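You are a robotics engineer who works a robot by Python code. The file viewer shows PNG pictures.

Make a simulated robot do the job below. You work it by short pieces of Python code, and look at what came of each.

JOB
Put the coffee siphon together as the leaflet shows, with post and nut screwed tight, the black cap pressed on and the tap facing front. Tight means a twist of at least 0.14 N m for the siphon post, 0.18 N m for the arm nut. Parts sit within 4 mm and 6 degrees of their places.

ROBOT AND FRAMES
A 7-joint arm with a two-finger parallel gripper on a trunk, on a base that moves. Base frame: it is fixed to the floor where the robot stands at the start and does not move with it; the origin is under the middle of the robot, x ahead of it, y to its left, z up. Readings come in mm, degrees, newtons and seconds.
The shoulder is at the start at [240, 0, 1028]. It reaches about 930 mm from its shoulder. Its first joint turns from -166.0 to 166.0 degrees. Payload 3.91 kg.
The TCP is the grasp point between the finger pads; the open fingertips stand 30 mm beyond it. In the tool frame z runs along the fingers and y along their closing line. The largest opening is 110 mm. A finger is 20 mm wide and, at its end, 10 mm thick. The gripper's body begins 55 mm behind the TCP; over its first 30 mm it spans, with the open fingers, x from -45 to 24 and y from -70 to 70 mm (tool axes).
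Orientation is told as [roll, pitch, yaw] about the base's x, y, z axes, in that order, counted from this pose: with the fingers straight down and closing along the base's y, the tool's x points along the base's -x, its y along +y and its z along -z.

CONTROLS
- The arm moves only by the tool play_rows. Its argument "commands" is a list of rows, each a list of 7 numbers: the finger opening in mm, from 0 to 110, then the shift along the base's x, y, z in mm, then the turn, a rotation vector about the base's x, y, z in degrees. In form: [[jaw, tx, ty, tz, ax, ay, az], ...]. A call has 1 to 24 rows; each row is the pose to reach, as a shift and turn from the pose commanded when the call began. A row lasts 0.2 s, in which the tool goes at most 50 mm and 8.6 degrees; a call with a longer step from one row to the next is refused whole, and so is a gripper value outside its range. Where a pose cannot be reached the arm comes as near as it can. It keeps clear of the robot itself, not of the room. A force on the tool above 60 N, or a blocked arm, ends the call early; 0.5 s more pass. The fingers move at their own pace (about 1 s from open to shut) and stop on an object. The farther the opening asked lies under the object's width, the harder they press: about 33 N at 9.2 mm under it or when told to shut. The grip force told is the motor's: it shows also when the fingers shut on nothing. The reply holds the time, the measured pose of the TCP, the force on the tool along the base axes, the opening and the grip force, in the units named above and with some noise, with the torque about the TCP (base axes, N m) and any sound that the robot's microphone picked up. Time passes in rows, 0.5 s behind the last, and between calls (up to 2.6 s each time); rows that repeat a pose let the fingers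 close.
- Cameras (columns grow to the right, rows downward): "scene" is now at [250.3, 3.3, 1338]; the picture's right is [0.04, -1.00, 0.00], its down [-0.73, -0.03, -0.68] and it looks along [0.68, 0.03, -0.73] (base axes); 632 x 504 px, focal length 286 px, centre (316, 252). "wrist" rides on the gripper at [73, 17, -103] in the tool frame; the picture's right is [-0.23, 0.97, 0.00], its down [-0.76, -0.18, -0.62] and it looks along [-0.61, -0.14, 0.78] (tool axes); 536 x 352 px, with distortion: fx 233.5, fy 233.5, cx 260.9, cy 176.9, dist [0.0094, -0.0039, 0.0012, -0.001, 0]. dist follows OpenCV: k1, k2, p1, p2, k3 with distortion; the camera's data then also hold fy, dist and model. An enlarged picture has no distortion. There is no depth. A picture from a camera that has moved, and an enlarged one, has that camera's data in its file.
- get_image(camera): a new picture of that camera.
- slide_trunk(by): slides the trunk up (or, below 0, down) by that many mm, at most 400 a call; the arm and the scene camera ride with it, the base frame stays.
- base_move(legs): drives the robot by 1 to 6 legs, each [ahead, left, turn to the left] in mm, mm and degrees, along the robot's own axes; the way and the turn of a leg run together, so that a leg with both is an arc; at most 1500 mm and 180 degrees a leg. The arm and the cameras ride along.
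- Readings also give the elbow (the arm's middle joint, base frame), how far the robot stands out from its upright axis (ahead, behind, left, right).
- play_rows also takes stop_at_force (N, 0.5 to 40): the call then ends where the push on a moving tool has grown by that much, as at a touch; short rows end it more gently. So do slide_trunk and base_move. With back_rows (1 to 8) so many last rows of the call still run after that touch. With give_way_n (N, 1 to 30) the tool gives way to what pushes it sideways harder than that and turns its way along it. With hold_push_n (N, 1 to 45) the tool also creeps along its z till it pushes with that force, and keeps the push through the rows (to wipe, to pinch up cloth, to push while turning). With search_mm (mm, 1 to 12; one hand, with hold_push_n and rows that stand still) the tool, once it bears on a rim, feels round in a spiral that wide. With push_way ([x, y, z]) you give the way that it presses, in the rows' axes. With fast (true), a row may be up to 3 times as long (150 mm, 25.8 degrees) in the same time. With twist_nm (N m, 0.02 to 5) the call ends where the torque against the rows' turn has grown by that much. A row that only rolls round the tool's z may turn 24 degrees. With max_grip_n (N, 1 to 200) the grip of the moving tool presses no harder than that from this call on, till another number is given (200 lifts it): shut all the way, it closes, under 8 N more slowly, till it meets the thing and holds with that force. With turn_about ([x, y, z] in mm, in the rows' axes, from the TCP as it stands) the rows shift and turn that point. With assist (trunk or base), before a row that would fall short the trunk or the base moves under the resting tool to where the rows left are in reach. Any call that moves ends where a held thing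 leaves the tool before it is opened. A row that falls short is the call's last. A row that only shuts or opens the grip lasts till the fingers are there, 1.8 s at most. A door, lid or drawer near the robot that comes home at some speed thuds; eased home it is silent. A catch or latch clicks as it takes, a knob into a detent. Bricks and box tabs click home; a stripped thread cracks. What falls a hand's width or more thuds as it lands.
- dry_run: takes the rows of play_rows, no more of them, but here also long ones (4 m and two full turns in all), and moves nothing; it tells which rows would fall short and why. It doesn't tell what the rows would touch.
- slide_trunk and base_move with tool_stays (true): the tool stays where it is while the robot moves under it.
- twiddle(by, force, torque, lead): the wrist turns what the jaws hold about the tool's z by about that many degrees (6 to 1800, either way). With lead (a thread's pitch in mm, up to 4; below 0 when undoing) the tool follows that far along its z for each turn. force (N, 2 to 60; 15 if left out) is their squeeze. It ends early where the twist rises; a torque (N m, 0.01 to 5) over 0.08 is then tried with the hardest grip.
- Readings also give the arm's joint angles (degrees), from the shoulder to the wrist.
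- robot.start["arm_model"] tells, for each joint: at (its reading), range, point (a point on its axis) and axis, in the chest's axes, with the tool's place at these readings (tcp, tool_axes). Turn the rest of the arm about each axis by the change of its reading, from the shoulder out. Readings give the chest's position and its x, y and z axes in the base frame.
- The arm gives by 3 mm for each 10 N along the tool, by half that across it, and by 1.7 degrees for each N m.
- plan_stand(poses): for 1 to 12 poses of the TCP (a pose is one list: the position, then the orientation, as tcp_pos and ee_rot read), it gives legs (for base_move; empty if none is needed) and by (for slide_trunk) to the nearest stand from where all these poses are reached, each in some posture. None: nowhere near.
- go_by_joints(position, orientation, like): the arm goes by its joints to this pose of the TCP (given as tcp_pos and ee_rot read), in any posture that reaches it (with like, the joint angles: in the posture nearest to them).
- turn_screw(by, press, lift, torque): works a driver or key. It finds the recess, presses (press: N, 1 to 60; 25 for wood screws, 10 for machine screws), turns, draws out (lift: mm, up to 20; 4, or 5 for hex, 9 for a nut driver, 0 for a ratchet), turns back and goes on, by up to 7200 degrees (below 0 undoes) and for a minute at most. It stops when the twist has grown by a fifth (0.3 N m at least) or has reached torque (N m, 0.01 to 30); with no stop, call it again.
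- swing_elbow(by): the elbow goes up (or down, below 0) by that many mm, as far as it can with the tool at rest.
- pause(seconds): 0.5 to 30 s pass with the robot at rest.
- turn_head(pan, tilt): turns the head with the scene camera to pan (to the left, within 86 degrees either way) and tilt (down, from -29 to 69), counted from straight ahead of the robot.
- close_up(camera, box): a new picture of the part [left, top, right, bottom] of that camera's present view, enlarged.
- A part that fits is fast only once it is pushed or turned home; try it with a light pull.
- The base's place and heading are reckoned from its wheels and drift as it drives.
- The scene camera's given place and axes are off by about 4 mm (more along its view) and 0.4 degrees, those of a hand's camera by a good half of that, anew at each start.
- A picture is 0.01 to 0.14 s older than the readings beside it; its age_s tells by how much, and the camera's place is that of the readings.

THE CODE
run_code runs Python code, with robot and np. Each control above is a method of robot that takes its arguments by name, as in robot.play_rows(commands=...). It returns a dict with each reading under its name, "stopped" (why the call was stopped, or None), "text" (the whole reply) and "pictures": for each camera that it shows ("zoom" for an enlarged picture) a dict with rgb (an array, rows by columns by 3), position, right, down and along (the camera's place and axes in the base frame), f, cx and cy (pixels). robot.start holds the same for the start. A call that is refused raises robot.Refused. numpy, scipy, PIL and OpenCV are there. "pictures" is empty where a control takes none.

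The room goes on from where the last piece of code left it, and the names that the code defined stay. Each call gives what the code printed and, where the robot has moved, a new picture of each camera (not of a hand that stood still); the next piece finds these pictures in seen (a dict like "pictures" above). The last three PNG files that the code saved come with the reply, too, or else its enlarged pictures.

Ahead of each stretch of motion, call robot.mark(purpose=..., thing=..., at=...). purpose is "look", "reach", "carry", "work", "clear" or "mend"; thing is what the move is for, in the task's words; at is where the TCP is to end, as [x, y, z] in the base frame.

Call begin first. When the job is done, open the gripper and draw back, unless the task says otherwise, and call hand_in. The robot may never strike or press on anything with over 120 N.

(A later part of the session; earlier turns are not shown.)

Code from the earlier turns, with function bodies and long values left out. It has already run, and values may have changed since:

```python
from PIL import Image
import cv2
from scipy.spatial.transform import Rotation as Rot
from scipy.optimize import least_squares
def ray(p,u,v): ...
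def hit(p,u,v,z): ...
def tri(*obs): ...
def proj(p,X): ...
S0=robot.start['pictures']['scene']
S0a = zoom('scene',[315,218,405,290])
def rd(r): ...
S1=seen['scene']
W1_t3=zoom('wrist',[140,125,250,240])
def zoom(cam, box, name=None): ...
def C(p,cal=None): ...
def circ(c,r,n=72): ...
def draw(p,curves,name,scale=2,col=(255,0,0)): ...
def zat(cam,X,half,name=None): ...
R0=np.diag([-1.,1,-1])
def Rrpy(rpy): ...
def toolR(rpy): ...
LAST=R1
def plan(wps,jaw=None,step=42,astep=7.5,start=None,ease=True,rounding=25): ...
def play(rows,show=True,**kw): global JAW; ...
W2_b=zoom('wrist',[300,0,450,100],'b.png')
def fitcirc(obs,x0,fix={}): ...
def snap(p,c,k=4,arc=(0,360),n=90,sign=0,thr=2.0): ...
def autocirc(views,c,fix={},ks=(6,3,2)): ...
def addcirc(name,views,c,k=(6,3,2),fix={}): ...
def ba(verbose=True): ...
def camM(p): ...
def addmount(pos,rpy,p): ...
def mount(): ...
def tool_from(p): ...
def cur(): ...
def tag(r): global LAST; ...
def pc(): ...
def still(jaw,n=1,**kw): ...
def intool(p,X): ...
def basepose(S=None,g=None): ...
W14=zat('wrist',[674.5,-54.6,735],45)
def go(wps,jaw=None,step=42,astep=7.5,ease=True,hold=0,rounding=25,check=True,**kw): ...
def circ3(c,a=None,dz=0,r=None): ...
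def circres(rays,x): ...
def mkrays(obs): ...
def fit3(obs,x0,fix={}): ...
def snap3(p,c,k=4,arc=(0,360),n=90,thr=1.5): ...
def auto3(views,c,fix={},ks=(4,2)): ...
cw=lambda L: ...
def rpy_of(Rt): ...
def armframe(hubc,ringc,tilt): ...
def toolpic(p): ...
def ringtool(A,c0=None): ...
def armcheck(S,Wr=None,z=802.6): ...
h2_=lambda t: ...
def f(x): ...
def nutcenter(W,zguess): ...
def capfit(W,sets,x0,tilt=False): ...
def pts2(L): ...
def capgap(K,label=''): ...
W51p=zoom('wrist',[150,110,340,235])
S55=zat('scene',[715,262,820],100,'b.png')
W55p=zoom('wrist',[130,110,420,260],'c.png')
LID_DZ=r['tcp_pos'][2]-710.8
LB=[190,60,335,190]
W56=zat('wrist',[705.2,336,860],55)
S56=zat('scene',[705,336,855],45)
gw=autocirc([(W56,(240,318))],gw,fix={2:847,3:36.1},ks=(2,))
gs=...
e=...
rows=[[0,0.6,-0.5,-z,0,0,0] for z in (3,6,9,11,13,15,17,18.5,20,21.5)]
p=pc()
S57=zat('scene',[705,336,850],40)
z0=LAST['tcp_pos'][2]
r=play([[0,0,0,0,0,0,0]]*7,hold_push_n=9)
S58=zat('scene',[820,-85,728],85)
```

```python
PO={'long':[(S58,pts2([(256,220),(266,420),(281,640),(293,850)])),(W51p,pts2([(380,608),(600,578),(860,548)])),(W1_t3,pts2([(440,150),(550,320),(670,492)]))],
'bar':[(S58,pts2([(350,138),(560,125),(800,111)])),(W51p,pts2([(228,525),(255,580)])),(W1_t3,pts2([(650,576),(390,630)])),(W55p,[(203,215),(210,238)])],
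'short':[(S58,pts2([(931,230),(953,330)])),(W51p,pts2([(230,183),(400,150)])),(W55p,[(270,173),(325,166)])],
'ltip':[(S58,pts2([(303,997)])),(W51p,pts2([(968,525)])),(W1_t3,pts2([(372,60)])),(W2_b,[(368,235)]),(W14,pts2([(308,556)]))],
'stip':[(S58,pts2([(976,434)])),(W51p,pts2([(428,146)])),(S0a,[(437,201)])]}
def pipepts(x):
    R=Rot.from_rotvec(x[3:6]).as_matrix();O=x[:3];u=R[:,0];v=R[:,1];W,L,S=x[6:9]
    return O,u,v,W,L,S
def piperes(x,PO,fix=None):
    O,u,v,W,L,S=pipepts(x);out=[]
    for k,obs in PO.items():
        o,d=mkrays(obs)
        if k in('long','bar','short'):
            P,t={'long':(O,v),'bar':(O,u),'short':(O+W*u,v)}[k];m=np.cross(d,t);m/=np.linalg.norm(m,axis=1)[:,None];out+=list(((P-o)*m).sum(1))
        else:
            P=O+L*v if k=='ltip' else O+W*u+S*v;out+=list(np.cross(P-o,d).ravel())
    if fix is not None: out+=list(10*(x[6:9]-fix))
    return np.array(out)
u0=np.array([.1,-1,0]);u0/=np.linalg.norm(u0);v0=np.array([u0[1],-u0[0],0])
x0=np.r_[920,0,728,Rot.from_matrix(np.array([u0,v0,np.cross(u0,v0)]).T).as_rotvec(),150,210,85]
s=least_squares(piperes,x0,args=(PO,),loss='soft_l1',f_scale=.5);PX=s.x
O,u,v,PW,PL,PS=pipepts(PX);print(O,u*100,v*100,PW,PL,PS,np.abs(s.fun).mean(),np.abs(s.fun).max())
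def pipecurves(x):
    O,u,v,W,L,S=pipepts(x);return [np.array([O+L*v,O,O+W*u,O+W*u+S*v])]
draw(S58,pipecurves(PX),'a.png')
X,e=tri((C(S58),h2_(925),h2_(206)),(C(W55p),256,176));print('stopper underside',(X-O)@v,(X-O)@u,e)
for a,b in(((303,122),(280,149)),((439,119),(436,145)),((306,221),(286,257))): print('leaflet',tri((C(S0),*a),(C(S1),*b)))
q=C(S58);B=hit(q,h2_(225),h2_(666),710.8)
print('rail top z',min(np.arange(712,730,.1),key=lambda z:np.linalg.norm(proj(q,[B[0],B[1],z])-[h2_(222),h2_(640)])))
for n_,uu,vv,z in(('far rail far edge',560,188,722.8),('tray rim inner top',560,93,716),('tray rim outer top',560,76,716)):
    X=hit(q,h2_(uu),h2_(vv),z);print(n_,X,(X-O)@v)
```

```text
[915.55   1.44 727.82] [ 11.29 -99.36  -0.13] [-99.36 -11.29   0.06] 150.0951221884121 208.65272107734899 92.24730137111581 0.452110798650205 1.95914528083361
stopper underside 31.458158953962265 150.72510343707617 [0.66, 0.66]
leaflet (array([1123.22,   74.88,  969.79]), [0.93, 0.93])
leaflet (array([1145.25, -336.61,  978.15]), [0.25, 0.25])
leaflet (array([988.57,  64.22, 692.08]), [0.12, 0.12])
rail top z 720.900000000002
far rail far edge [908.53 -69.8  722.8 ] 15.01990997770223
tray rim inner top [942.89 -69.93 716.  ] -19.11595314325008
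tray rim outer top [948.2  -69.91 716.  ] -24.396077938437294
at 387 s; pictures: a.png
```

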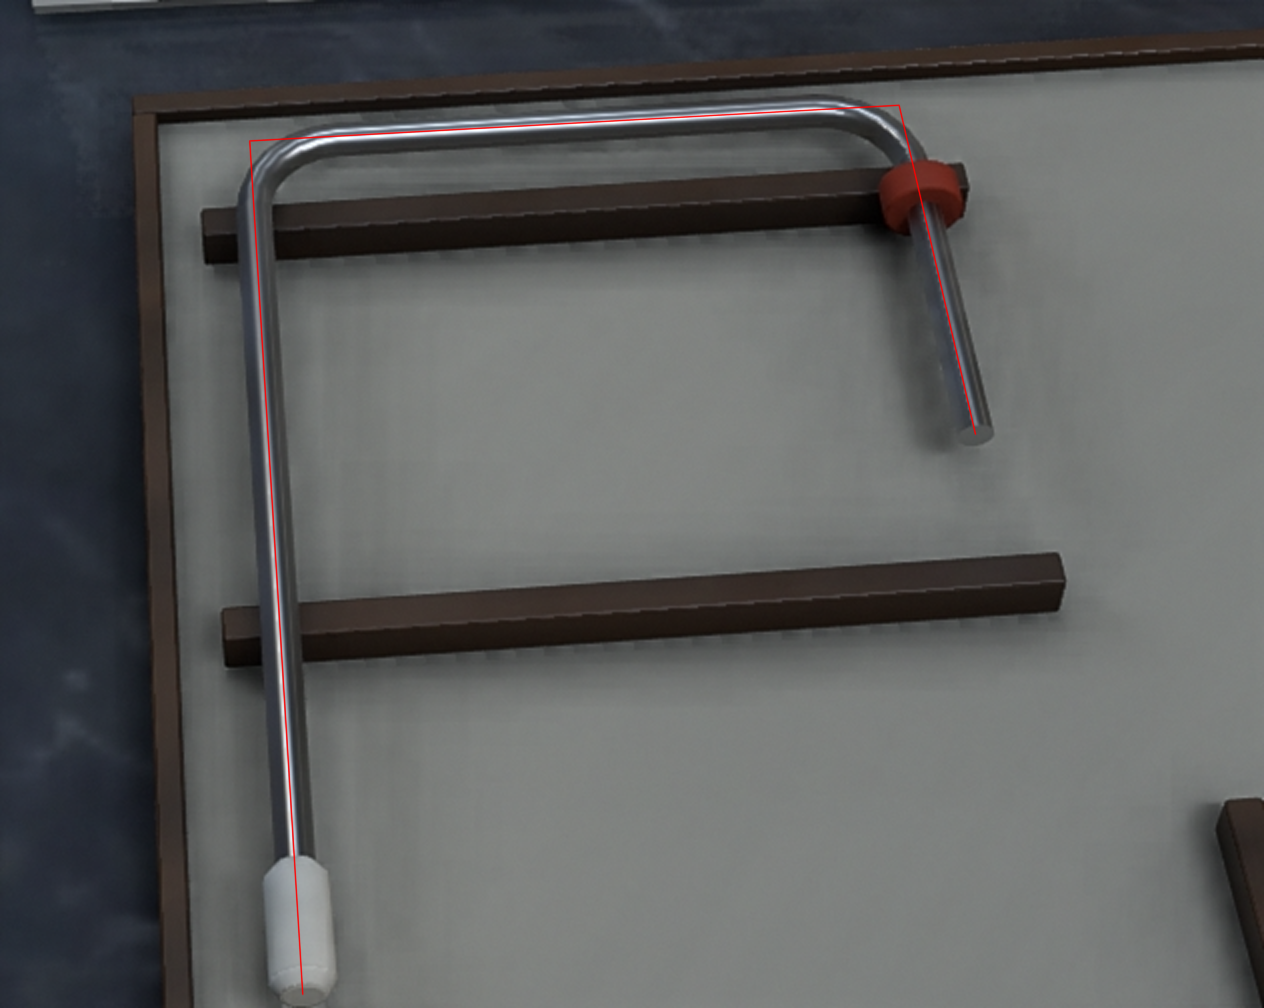

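```python
def Rrpy(rpy): return rpy if isinstance(rpy,Rot) else Rot.from_euler('xyz',rpy,degrees=True)
def RofT(Rt): return Rot.from_matrix(Rt@R0.T)
vh=np.array([v[0],v[1],0]);vh/=np.linalg.norm(vh);zd=np.array([0,0,-1.])
Rpick=RofT(np.array([-vh,np.cross(zd,-vh),zd]).T)
VG=42.
Gp=O+VG*v;Gp[2]=727.8+19
def Rfin(yaw):
    f=np.array([np.cos(np.radians(yaw)),np.sin(np.radians(yaw)),0]);up=np.array([0,0,1.])
    return RofT(np.array([up,np.cross(f,up),f]).T)
fw=np.array([np.cos(np.radians(8.25)),np.sin(np.radians(8.25)),0])
Lh=np.array([704.6,335.6,0])-19*fw
def chain(wps,n_each):
    p0,r0=cur();rows=[];P=p0;R=r0
    for (pp,rr),n in zip(wps,n_each):
        rv=(rr*R.inv()).as_rotvec()
        for t in np.arange(1,n+1)/n:
            Ri=Rot.from_rotvec(t*rv)*R;rows.append([30,*(P+t*(np.array(pp)-P)-p0),*np.degrees((Ri*r0.inv()).as_rotvec())])
        P=np.array(pp,float);R=rr
    return [[float(a) for a in w] for w in rows]
p0,r0=cur()
wps=[(p0+[0,0,80],r0),(Gp+[0,0,100],Rpick),(Gp,Rpick),(Gp+[0,0,150],Rpick),([830,250,1075],Rfin(8.25)),(Lh+[0,0,1055],Rfin(8.25)),(Lh+[0,0,887],Rfin(8.25)),(Lh+[0,0,887]-80*fw,Rfin(8.25))]
rows=chain(wps,[1,4,1,1,8,3,3,2]);print(Gp)
print(robot.dry_run(commands=rows)['text'])
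```

```text
[873.82  -3.31 746.8 ]
would fall short: row 16 (row 16: the arm would meet the robot's body; short by 37.0 mm and 0.0 degrees; another posture of the arm reaches the last pose; with assist the robot looks for a place from which the rows are in reach)
at 387 s; pictures: scene, wrist
```

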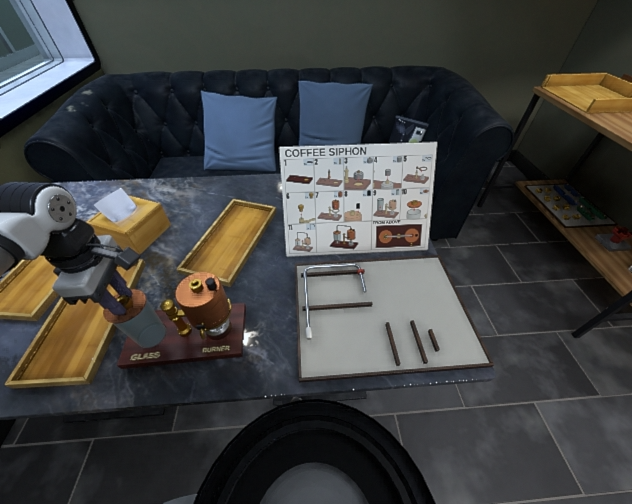

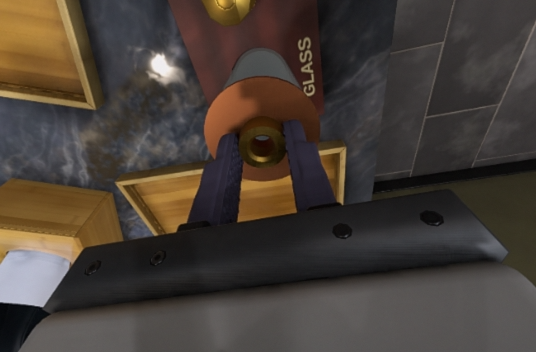

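```python
for sh in ([80,0,0],[120,0,0],[160,0,0],[200,0,0],[160,-60,0],[120,0,-120],[0,0,-130]):
    sh=np.array(sh,float)
    w2=[wps[0]]+[(np.array(a)+sh,b) for a,b in wps[1:]]
    print(sh,robot.dry_run(commands=chain(w2,[1,4,1,1,8,3,3,2]))['text'])
print(robot.plan_stand(poses=[[*map(float,a),*map(float,b.as_euler('xyz',degrees=True))] for a,b in wps[1:]])['text'])
```

```text
[80.  0.  0.] would fall short: row 17 (row 17: the arm would meet the robot's body; short by 18.0 mm and 0.0 degrees; another posture of the arm reaches the last pose; with assist the robot looks for a place from which the rows are in reach)
[120.   0.   0.] would fall short: row 18 (row 18: the arm would meet the robot's body; short by 27.0 mm and 0.0 degrees; another posture of the arm reaches the last pose; with assist the robot looks for a place from which the rows are in reach)
[160.   0.   0.] would fall short: row 21, 22, 23 (row 21: the arm would meet the robot's body; short by 37.0 mm and 0.0 degrees; another posture of the arm reaches the last pose; with assist the robot looks for a place from which the rows are in reach)
[200.   0.   0.] would fall short: row 22, 23 (row 22: the arm would meet the robot's body; short by 5.0 mm and 0.0 degrees; another posture of the arm reaches the last pose; with assist the robot looks for a place from which the rows are in reach)
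[160. -60.   0.] would fall short: row 21, 22, 23 (row 21: the arm would meet the robot's body; short by 53.0 mm and 0.0 degrees; another posture of the arm reaches the last pose; with assist the robot looks for a place from which the rows are in reach)
[ 120.    0. -120.] would fall short: row 18 (row 18: the arm would meet the robot's body; short by 46.0 mm and 0.0 degrees; another posture of the arm reaches the last pose; with assist the robot looks for a place from which the rows are in reach)
[   0.    0. -130.] would fall short: row 15, 16, 17, 18, 19, 20, 21, 22, 23 (row 15: the arm would meet the robot's body; short by 28.0 mm and 8.0 degrees; another posture of the arm reaches the last pose; with assist the robot looks for a place from which the rows are in reach)
legs: []
by: 0.0
at 387 s; pictures: scene, wrist
```

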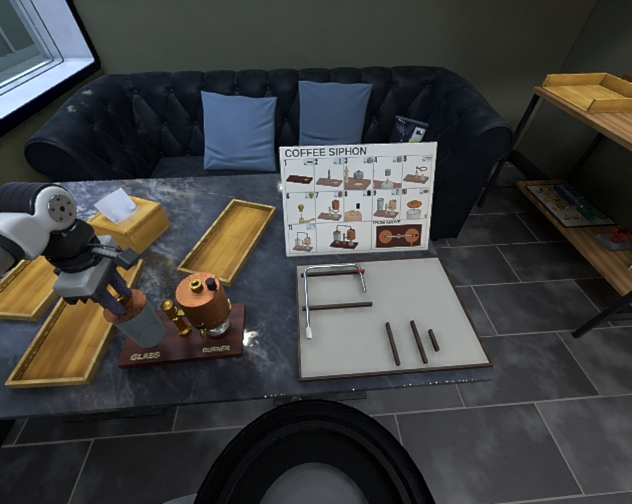

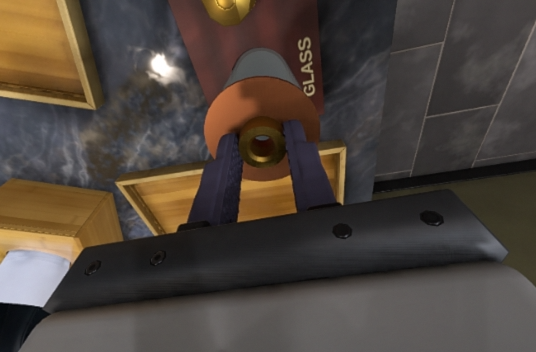

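```python
for sh in ([240,0,0],[280,0,0],[200,60,0],[160,80,0],[120,150,0],[160,0,100],[200,0,100],[100,0,200],[0,0,250],[240,-80,0]):
    sh=np.array(sh,float)
    w2=wps[:4]+[(np.array(a)+sh,b) for a,b in wps[4:7]]+[(wps[6][0]+sh-45*fw,wps[6][1])]
    w2[4]=(np.array([780,250,1075])+sh,wps[4][1])
    print(sh,robot.dry_run(commands=chain(w2,[1,4,1,1,8,3,3,2]))['text'][:150])
```

```text
[240.   0.   0.] every row is in reach
[280.   0.   0.] every row is in reach
[200.  60.   0.] every row is in reach
[160.  80.   0.] would fall short: row 23 (row 23: the arm would meet the robot's body; short by 20.0 mm and 0.0 degrees; another posture of the arm reaches the last p
[120. 150.   0.] every row is in reach
[160.   0. 100.] would fall short: row 22, 23 (row 22: the arm would meet the robot's body; short by 11.0 mm and 0.0 degrees; another posture of the arm reaches the la
[200.   0. 100.] every row is in reach
[100.   0. 200.] would fall short: row 23 (row 23: the arm would meet the robot's body; short by 22.0 mm and 0.0 degrees; another posture of the arm reaches the last p
[  0.   0. 250.] every row is in reach
[240. -80.   0.] every row is in reach
at 387 s; pictures: scene, wrist
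```

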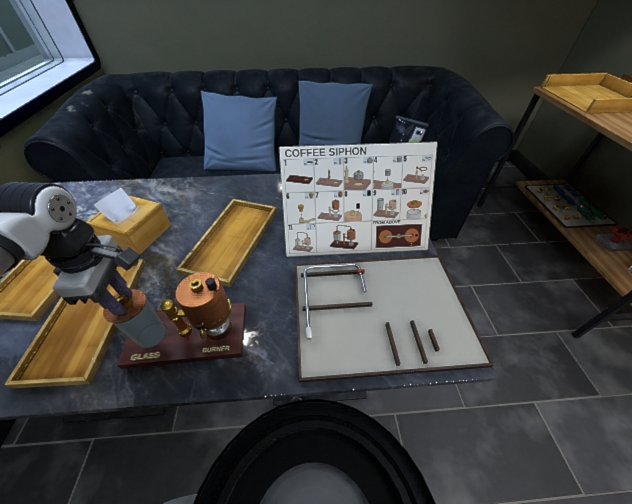

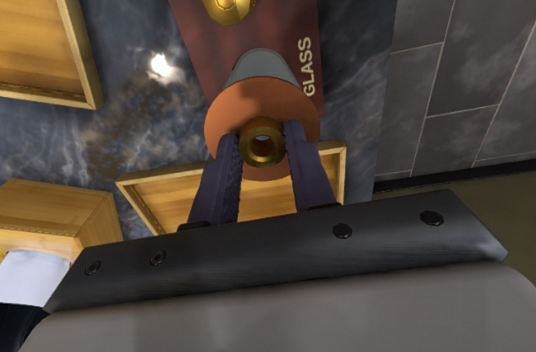

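```python
for sh in ([170,110,0],[170,140,0],[160,160,0],[190,110,0],[190,140,0]):
    sh=np.array(sh,float)
    w2=[wps[0]]+[(np.array(a)+sh,b) for a,b in wps[1:7]]+[(wps[6][0]+sh-60*fw,wps[6][1]),(wps[6][0]+sh-70*fw+[0,0,120],wps[6][1])]
    w2[4]=(np.array([800,250,1075])+sh,wps[4][1])
    print(sh,robot.dry_run(commands=chain(w2,[1,4,1,1,8,3,3,2,1]))['text'][:150])
q=C(dict(seen['scene'],cam='scene',stand=1))
for uv in((631,503),(450,503),(631,400),(631,330)): print(uv,hit(q,*uv,0))
```

```text
[170. 110.   0.] every row is in reach
[170. 140.   0.] every row is in reach
[160. 160.   0.] every row is in reach
[190. 110.   0.] every row is in reach
[190. 140.   0.] every row is in reach
(631, 503) [  494.03 -1153.5      0.  ]
(450, 503) [ 469.57 -518.57   -0.  ]
(631, 400) [  836.52 -1390.96     0.  ]
(631, 330) [ 1174.05 -1624.98     0.  ]
at 387 s; pictures: scene, wrist
```

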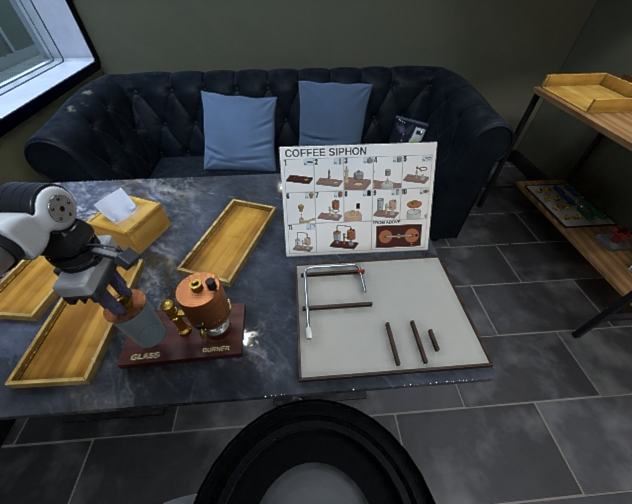

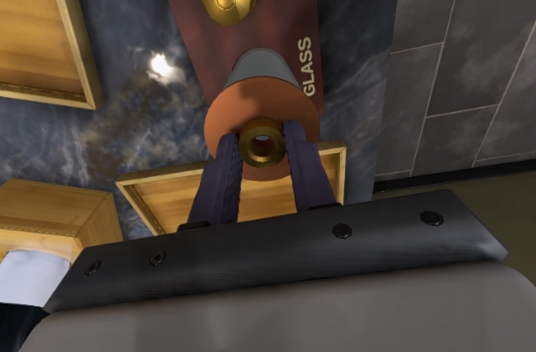

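```python
p0,r0=cur()
robot.mark(purpose='clear',thing='lid',at=[p0[0],p0[1],965])
r=play([[0,0,0,2.3,0,0,0],[44,0,0,2.3,0,0,0]])
W59=zoom('wrist',LB)
r=go([([p0[0],p0[1],968],[0,0,98.3])],jaw=44,step=35)
W60=zoom('wrist',[150,0,380,151]);S60=zat('scene',[712,270,850],90,'a.png');S60b=zat('scene',[716,262,725],75)
S60l=zat('scene',[704.5,335.5,860],25);S60o=zat('scene',[726,188,895],25)
lh=autocirc([(W59,)],[704.5,335.5,864,15],fix={3:15},ks=(8,4,2));print('lid boss wrist',lh)
ls=autocirc([(S60l,)],[704.5,335.5,863.6,15],fix={3:15,2:863.6},ks=(8,4,2));print('lid boss scene',ls)
os_=autocirc([(S60o,)],[726,189,898.2,11],fix={3:11,2:898.2},ks=(8,4,2));print('boiler boss scene',os_)
robot.mark(purpose='look',thing='floor beside the robot',at=[p0[0],p0[1],968])
r=tag(robot.turn_head(pan=-86,tilt=62))
Image.fromarray(robot.get_image(camera='scene')['pictures']['scene']['rgb']).save('b.png')
```

```text
t 388.2 pos [704.9 335.4 881.1] rot [ 0.   0.1 98.3] F [-0.5 -0.4 -0.2] T [-0.01 -0.01  0.01] w 43.8 g 0.1 stop None
   q [-105.5   98.3   86.7  105.6   81.1   91.    81.4] elbow [345.9, 301.4, 1072.7] chest [307.6, -48.5, 1020.5] base [162.6, -54.4, -0.1]
t 389.8 pos [704.9 335.2 967.5] rot [ 0.   0.  98.3] F [ 0.2  0.4 -0.3] T [0.02 0.02 0.01] w 43.8 g 0.0 stop None
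   q [-104.9  104.4   79.1  101.4   73.5   97.5   82.7] elbow [352.7, 293.7, 1118.1] chest [307.7, -48.5, 1020.5] base [162.6, -54.4, -0.1]
lid boss wrist (array([704.36, 336.43, 864.21,  15.  ]), 0.09, [87])
lid boss scene (array([703.59, 336.72, 863.6 ,  14.99]), 0.07, [90])
boiler boss scene (array([726.01, 189.75, 898.2 ,  11.  ]), 0.06, [90])
at 392 s; pictures: scene, wrist, a.png, b.png
```

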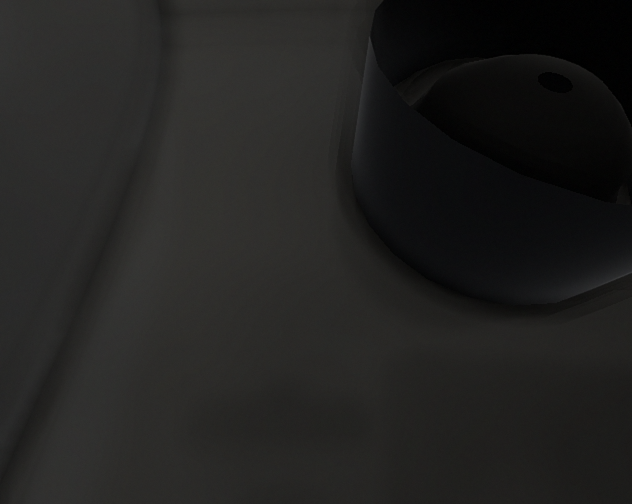

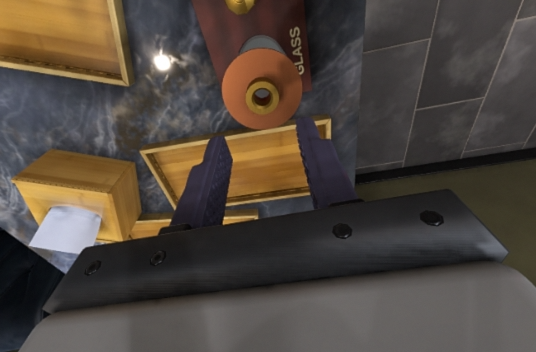

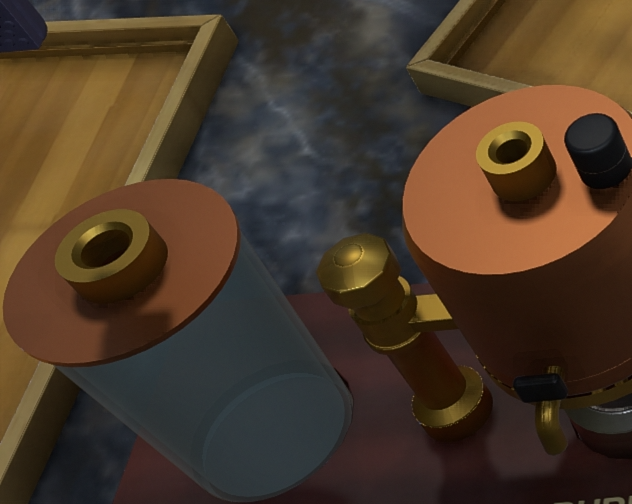

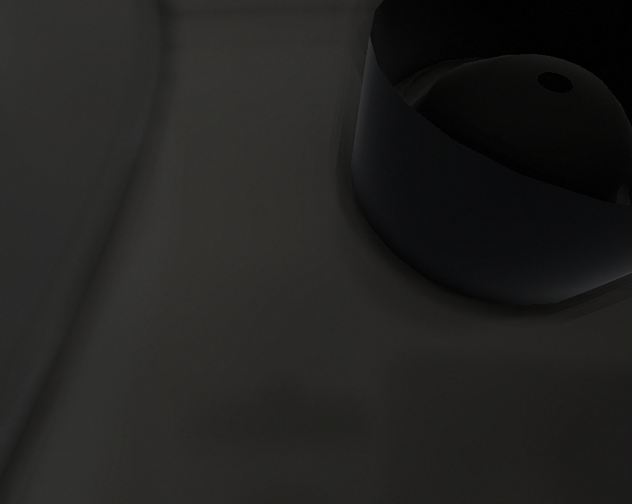

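```python
robot.mark(purpose='reach',thing='siphon pipe',at=[530,220,968])
r=tag(robot.turn_head(pan=30,tilt=38))
r=tag(robot.base_move(legs=[[-175,-115,0]]))
print(r['text'])
p=pc()
S61=zat('scene',[712,262,810],110,'a.png');S61p=zat('scene',[820,-75,728],100,'b.png')
```

```text
time: 396.1
tcp_pos: [529.3, 221.1, 967.9]
ee_rot: [0.0, 0.1, 98.2]
contact_force: [0.0, 0.5, -1.0]
torque: [-0.03, 0.0, 0.0]
gripper_width: 43.8
grip_force: 0.0
joint angles: [-104.9, 104.4, 79.1, 101.4, 73.5, 97.5, 82.7]
elbow: [175.8, 180.7, 1116.7]
trunk travel left (down, up): [-536.0, 147.0]
robot x, y, heading: [-7.0, -162.4, -0.2]
stands out: [598.0, 340.0, 439.0, 340.0]
chest position: [131.5, -163.1, 1020.4]
chest axes: [[1.0, -0.0011, 0.0002], [0.0011, 1.0, 0.0], [-0.0002, 0.0, 1.0]]
head pan, tilt: [30.0, 38.0]
cur [529.53 221.31 968.18] [ 0.11  0.03 98.33]
at 396 s; pictures: scene, wrist, a.png, b.png
```

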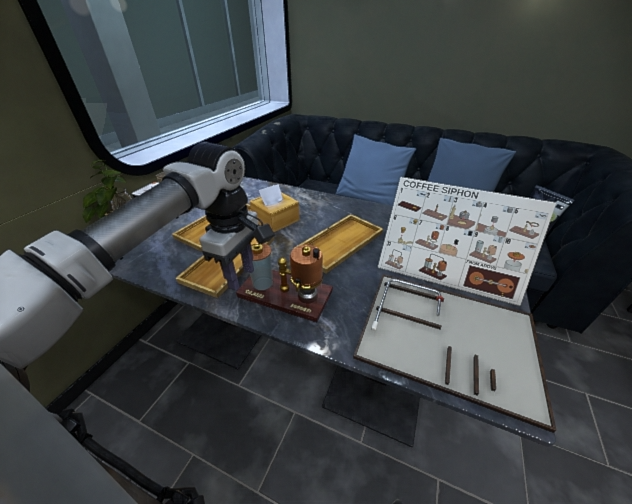

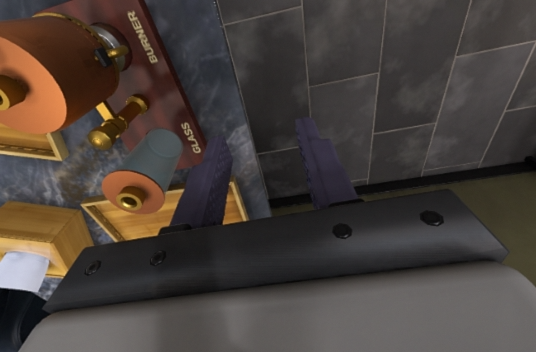

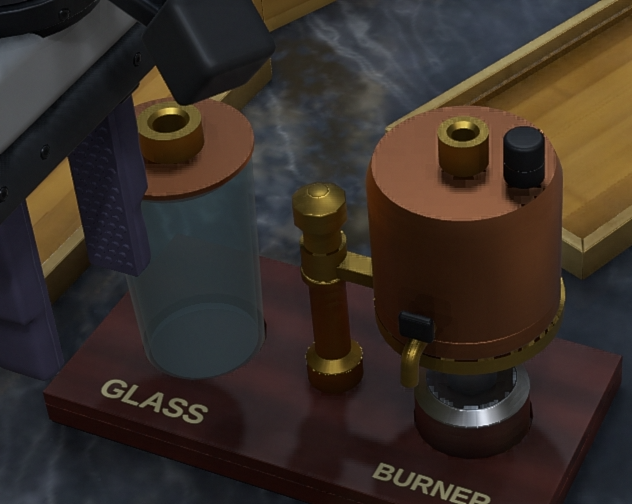

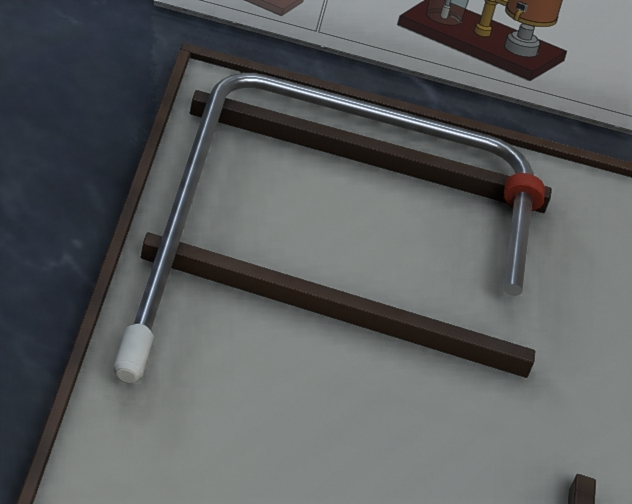

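```python
S61l=zat('scene',[712,262,880],40);W61l=zat('wrist',[704.5,336,863],30);W61o=zat('wrist',[726,189,898],40)
lsn=autocirc([(S61l,)],[*hit(C(S61),170,120,863.6),15],fix={3:15,2:863.6},ks=(4,2));print('lid scene',lsn)
osn=autocirc([(S61l,)],[*hit(C(S61),463,131,898.2),11],fix={3:11,2:898.2},ks=(4,2));print('boiler scene',osn)
Wfull=dict(robot.get_image(camera='wrist')['pictures']['wrist'],cam='wrist',stand=1)
lw=autocirc([(W61l,)],[*hit(C(Wfull),129,201,863.6),15],fix={3:15,2:863.6},ks=(8,4,2));print('lid wrist',lw)
q=C(S61p);print('ltip',hit(q,127,376,727.8),O+PL*v,'stip',hit(q,514,289,727.8),O+PW*u+PS*v)
draw(S61l,[circ(lsn[0][:3],15),circ(osn[0][:3],11)],'a.png');draw(W61l,[circ(lw[0][:3],15)],'b.png')
```

```text
lid scene (array([705.69, 336.54, 863.6 ,  15.  ]), 0.22, [86])
boiler scene (array([728.45, 189.38, 898.2 ,  11.01]), 0.19, [84])
lid wrist (array([705.5 , 338.52, 863.6 ,  15.01]), 0.06, [90])
ltip [710.23 -23.68 727.8 ] [708.23 -22.13 727.94] stip [ 843.52 -159.55  727.8 ] [ 840.84 -158.12  727.68]
at 396 s; pictures: a.png, b.png
```

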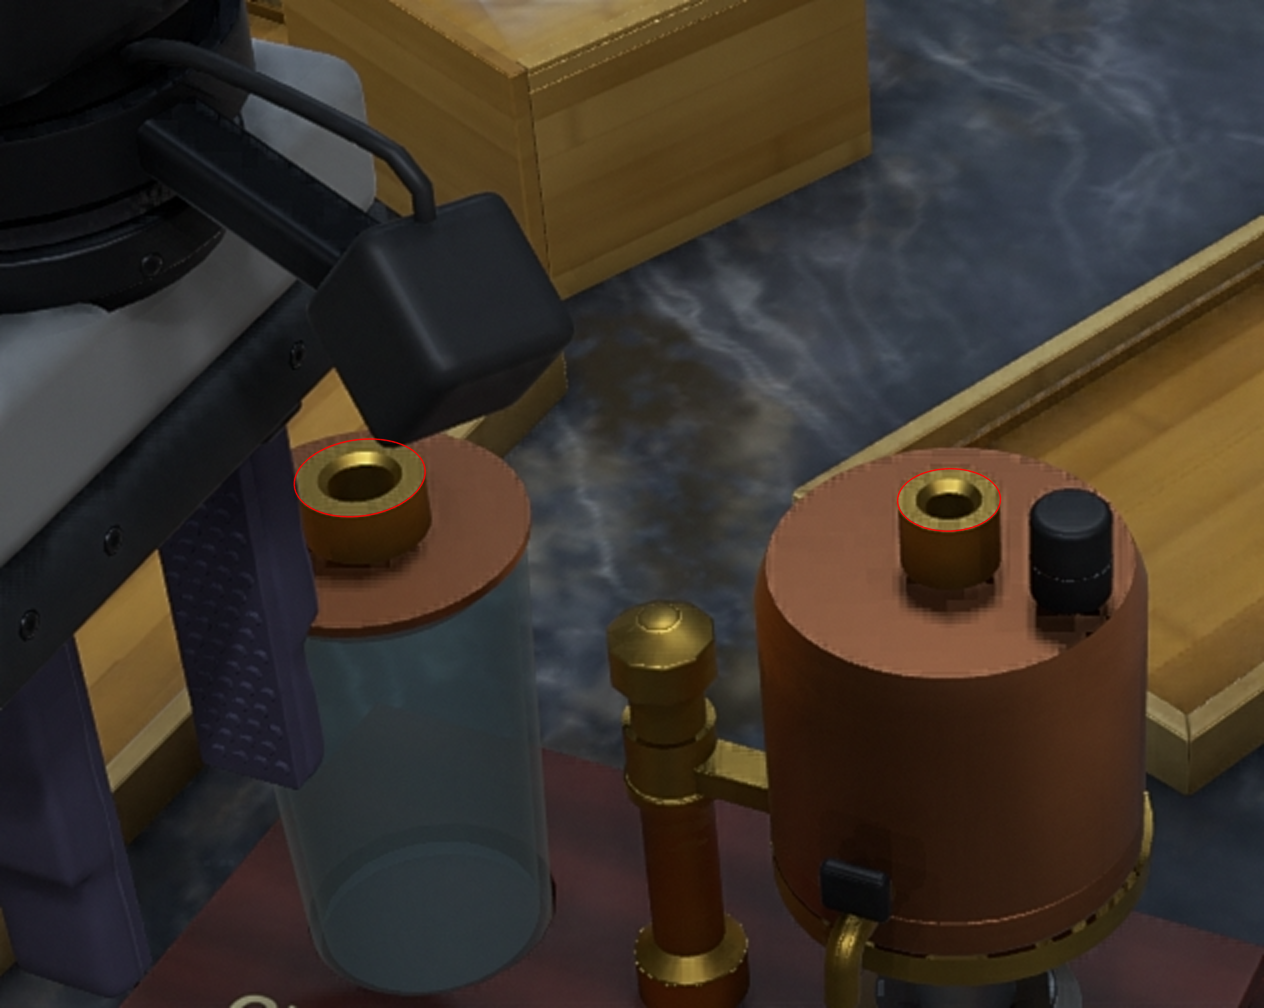

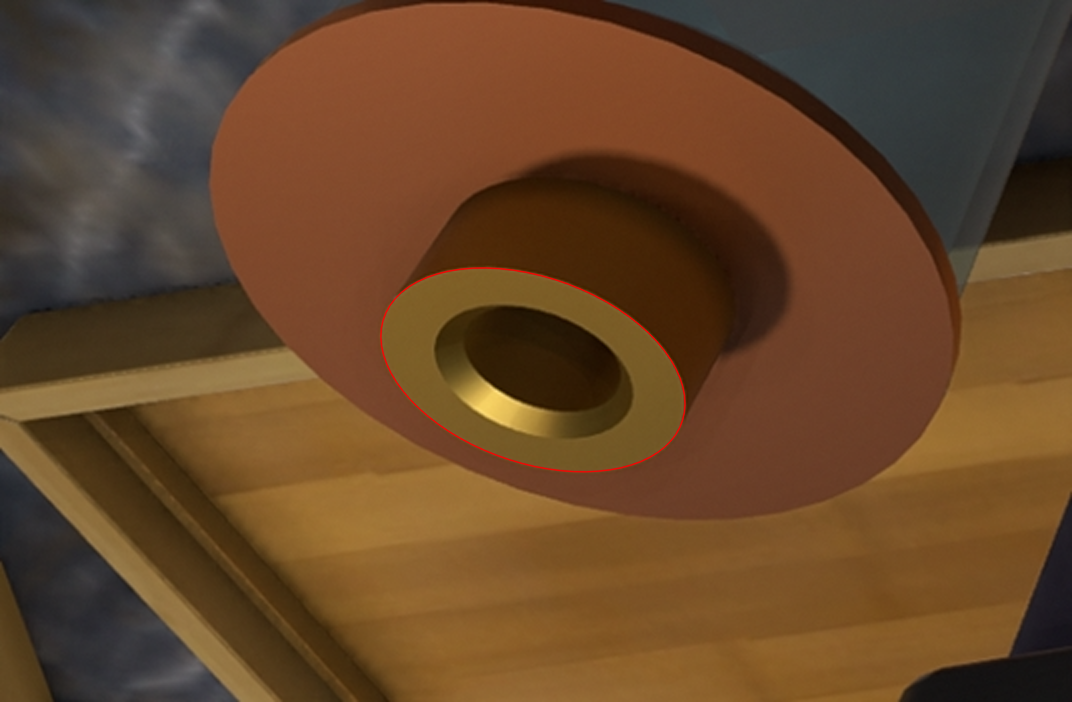

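```python
Gp2=Gp+[1.5,-0.5,0]
robot.mark(purpose='reach',thing='siphon pipe',at=Gp2.tolist())
r=go([([760,40,950],[0,0,160]),(Gp2+[0,0,90],Rpick),(Gp2+[0,0,35],Rpick)],jaw=26,step=42,rounding=25,hold=1)
p=pc()
W62=zoom('wrist',[130,40,420,230]);S62=zat('scene',[820,-75,728],100,'b.png')
x1=PX.copy();x1[:2]+=[1.5,-.5]
draw(W62,pipecurves(x1),'a.png')
```

```text
t 400.1 pos [875.7  -3.7 782.5] rot [  -0.1    0.2 -173.6] F [ 0.3  0.4 -0.4] T [ 0.02 -0.02  0.02] w 25.6 g 0.0 stop None
   q [-41.5  95.3 105.9  57.4  76.9  79.6 -20.5] elbow [519.3, 49.5, 1046.3] chest [131.2, -163.4, 1020.3] base [-7.5, -162.7, -0.2]
cur [875.21  -3.56 782.85] [  -0.01    0.08 -173.6 ]
at 400 s; pictures: scene, wrist, b.png, a.png
```

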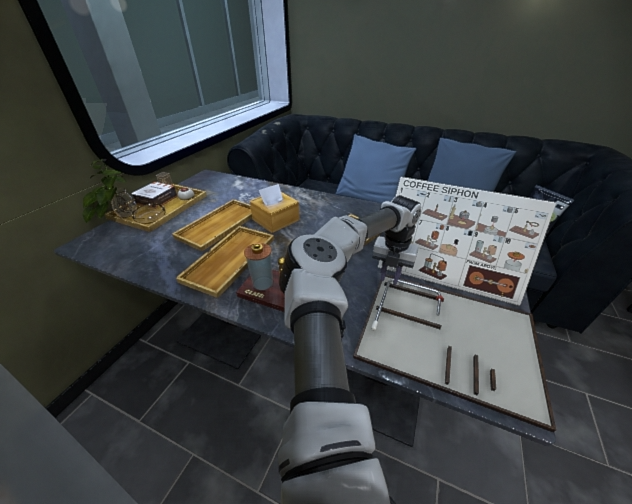

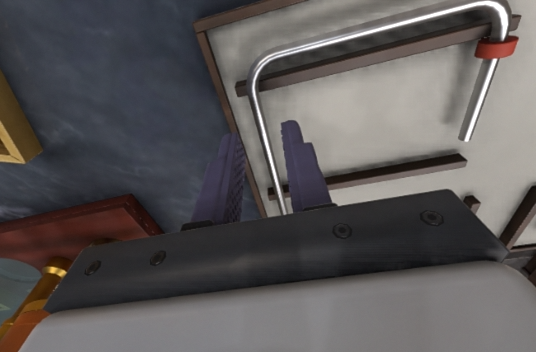

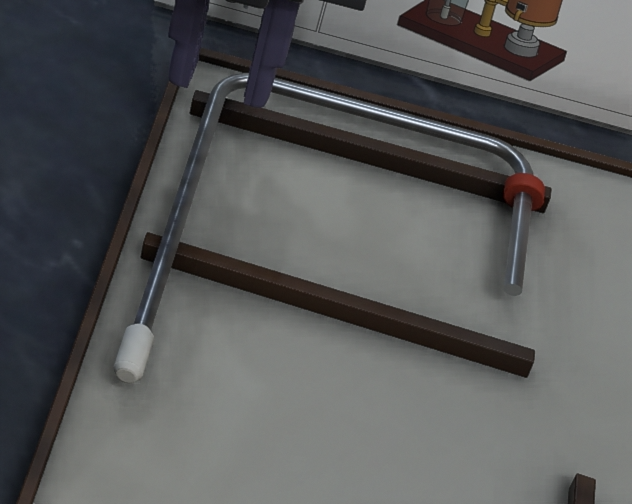

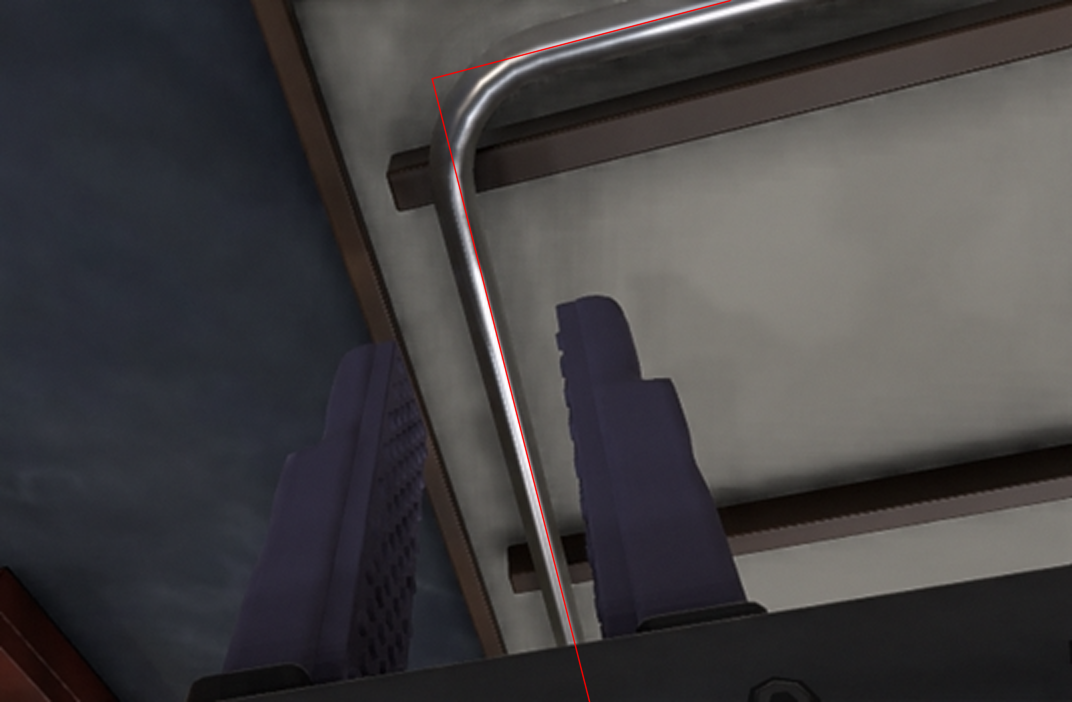

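```python
r=go([([874,-3.2,747.3],Rpick)],jaw=20,step=14,stop_at_force=5)
r=still(0,2)
pg=pc()
PB1=[200,20,400,215];PB2=[400,0,536,150]
P0a=zoom('wrist',PB1);P0b=zoom('wrist',PB2);SP0=zat('scene',[820,-75,728],100)
robot.mark(purpose='carry',thing='siphon pipe',at=[686,333,887])
r=play([[0,0,0,z,0,0,0] for z in (1.5,4,8,14,22,30,35,35)])
p=pc()
P1a=zoom('wrist',PB1);P1b=zoom('wrist',PB2);SP1=zat('scene',[820,-75,763],100)
Image.fromarray(np.vstack([np.hstack([P0a['rgb'],P0b['rgb']]),np.hstack([P1a['rgb'],P1b['rgb']])])).save('a.png')
Image.fromarray(np.hstack([SP0['rgb'],SP1['rgb']])).save('b.png')
```

```text
t 402.1 pos [874.9  -3.3 746.8] rot [  -0.1    0.2 -173.6] F [-0.7 -0.3  0.5] T [-0.04  0.   -0.03] w 19.7 g 0.0 stop None
   q [-41.   92.4 107.3  56.5  78.3  76.9 -20.2] elbow [522.1, 46.9, 1025.2] chest [131.1, -163.4, 1020.3] base [-7.5, -162.7, -0.2]
t 403.1 pos [874.9  -3.3 746.7] rot [   0.     0.2 -173.6] F [-0.5  0.5  0.4] T [0.   0.01 0.02] w 6.7 g 33.2 stop None
   q [-41.   92.4 107.3  56.5  78.3  76.9 -20.2] elbow [522.1, 46.9, 1025.2] chest [131.1, -163.3, 1020.3] base [-7.5, -162.7, -0.2]
cur [876.34  -2.01 746.35] [  -0.02    0.16 -173.63]
t 404.9 pos [874.   -3.3 780.9] rot [  -0.1    0.2 -173.6] F [ 0.4 -0.2 -1.2] T [ 0.04 -0.02  0.04] w 6.7 g 32.8 stop None
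   q [-41.7  95.2 105.9  57.9  77.1  79.4 -20.7] elbow [522.6, 50.6, 1046.1] chest [131.2, -163.3, 1020.3] base [-7.5, -162.7, -0.2]
cur [875.82  -2.6  780.93] [  -0.11    0.12 -173.6 ]
at 405 s; pictures: scene, wrist, a.png, b.png
```

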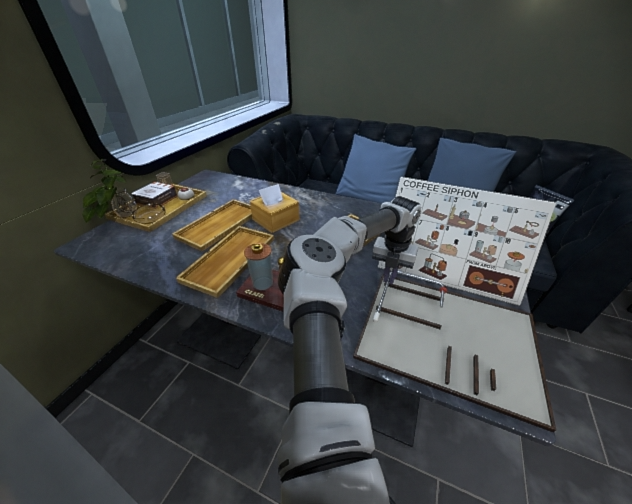

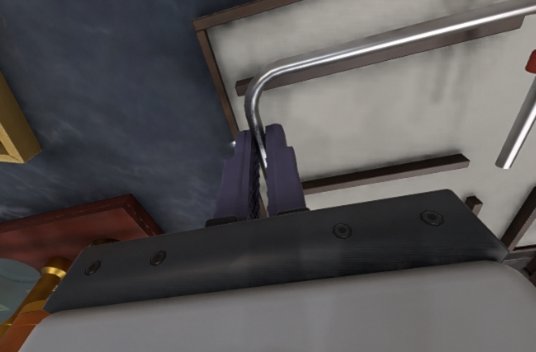

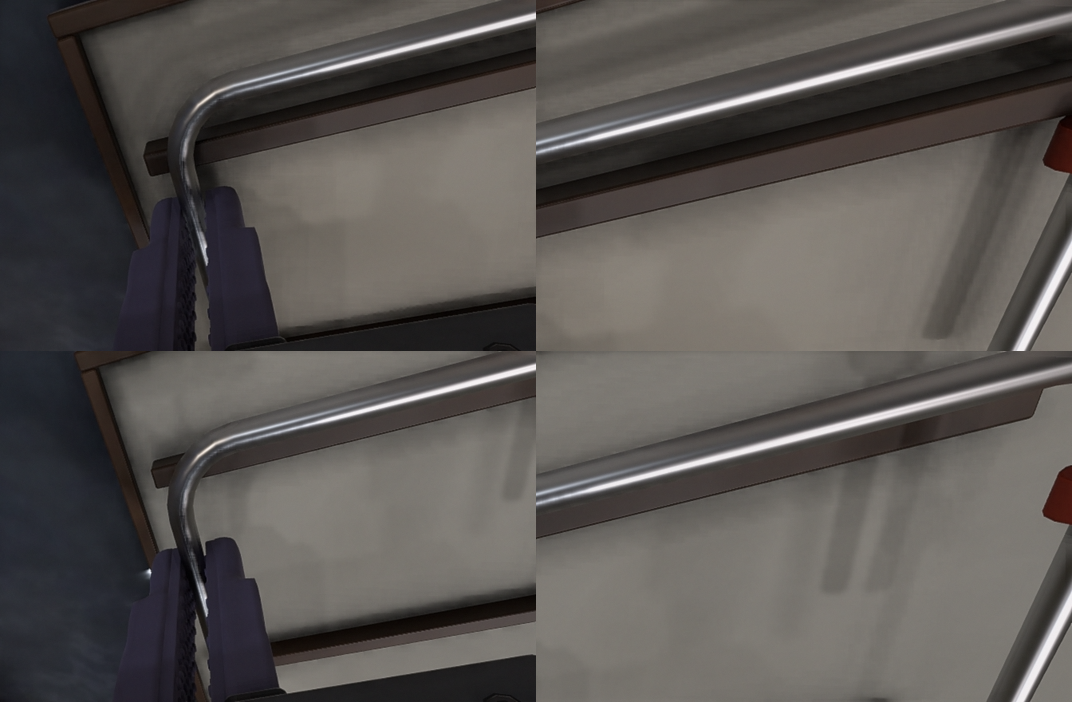

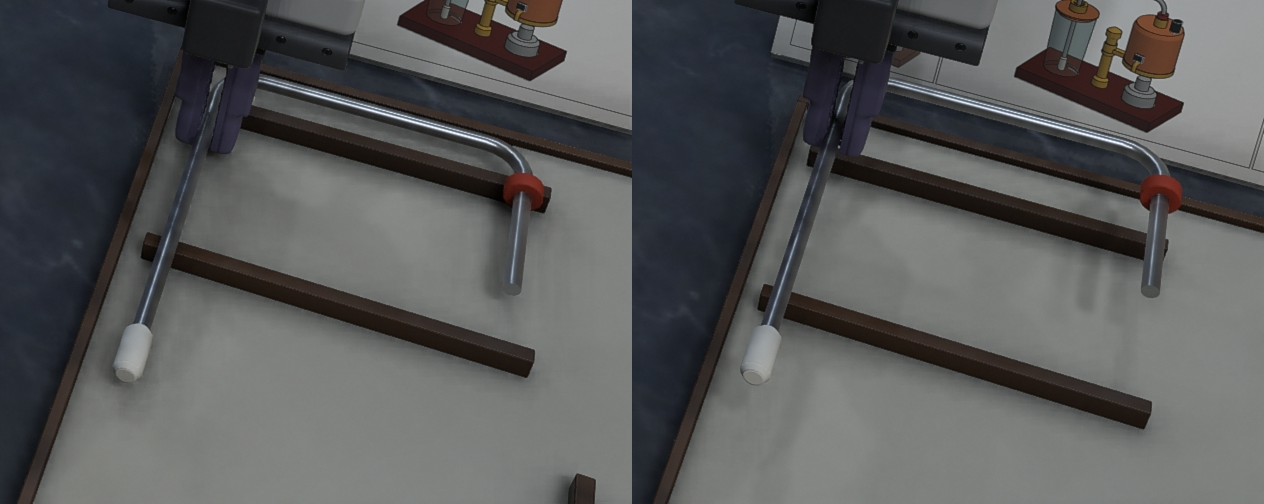

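```python
s=robot.get_image(camera='scene')['pictures']['scene'];w=robot.get_image(camera='wrist')['pictures']['wrist']
Image.fromarray(cv2.resize(s['rgb'],None,fx=2,fy=2,interpolation=cv2.INTER_CUBIC)).save('s.png')
Image.fromarray(cv2.resize(w['rgb'],None,fx=2,fy=2,interpolation=cv2.INTER_CUBIC)).save('w.png')
print(cur())
print(LAST['text'])
print(PX,PW,PL,PS,PB1,PB2)
```

```text
(array([875.82,  -2.6 , 780.93]), Rotation.from_matrix(array([[-0.99,  0.11, -0.  ],
                            [-0.11, -0.99, -0.  ],
                            [-0.  , -0.  ,  1.  ]])))
time: 404.9
tcp_pos: [874.0, -3.3, 780.9]
ee_rot: [-0.1, 0.2, -173.6]
contact_force: [0.4, -0.2, -1.2]
torque: [0.04, -0.02, 0.04]
gripper_width: 6.7
grip_force: 32.8
joint angles: [-41.7, 95.2, 105.9, 57.9, 77.1, 79.4, -20.7]
elbow: [522.6, 50.6, 1046.1]
joints allow a turn about the tool's z of: [190.0, -150.0]
trunk travel left (down, up): [-536.0, 147.0]
robot x, y, heading: [-7.5, -162.7, -0.2]
stands out: [986.0, 340.0, 340.0, 340.0]
chest position: [131.2, -163.3, 1020.3]
chest axes: [[1.0, -0.001, -0.0001], [0.001, 1.0, 0.0], [0.0001, 0.0, 1.0]]
head pan, tilt: [30.0, 38.0]
[915.55   1.44 727.82   2.34  -2.09  -0.   150.1  208.65  92.25] 150.0951221884121 208.65272107734899 92.24730137111581 [200, 20, 400, 215] [400, 0, 536, 150]
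at 405 s; pictures: s.png, w.png
```

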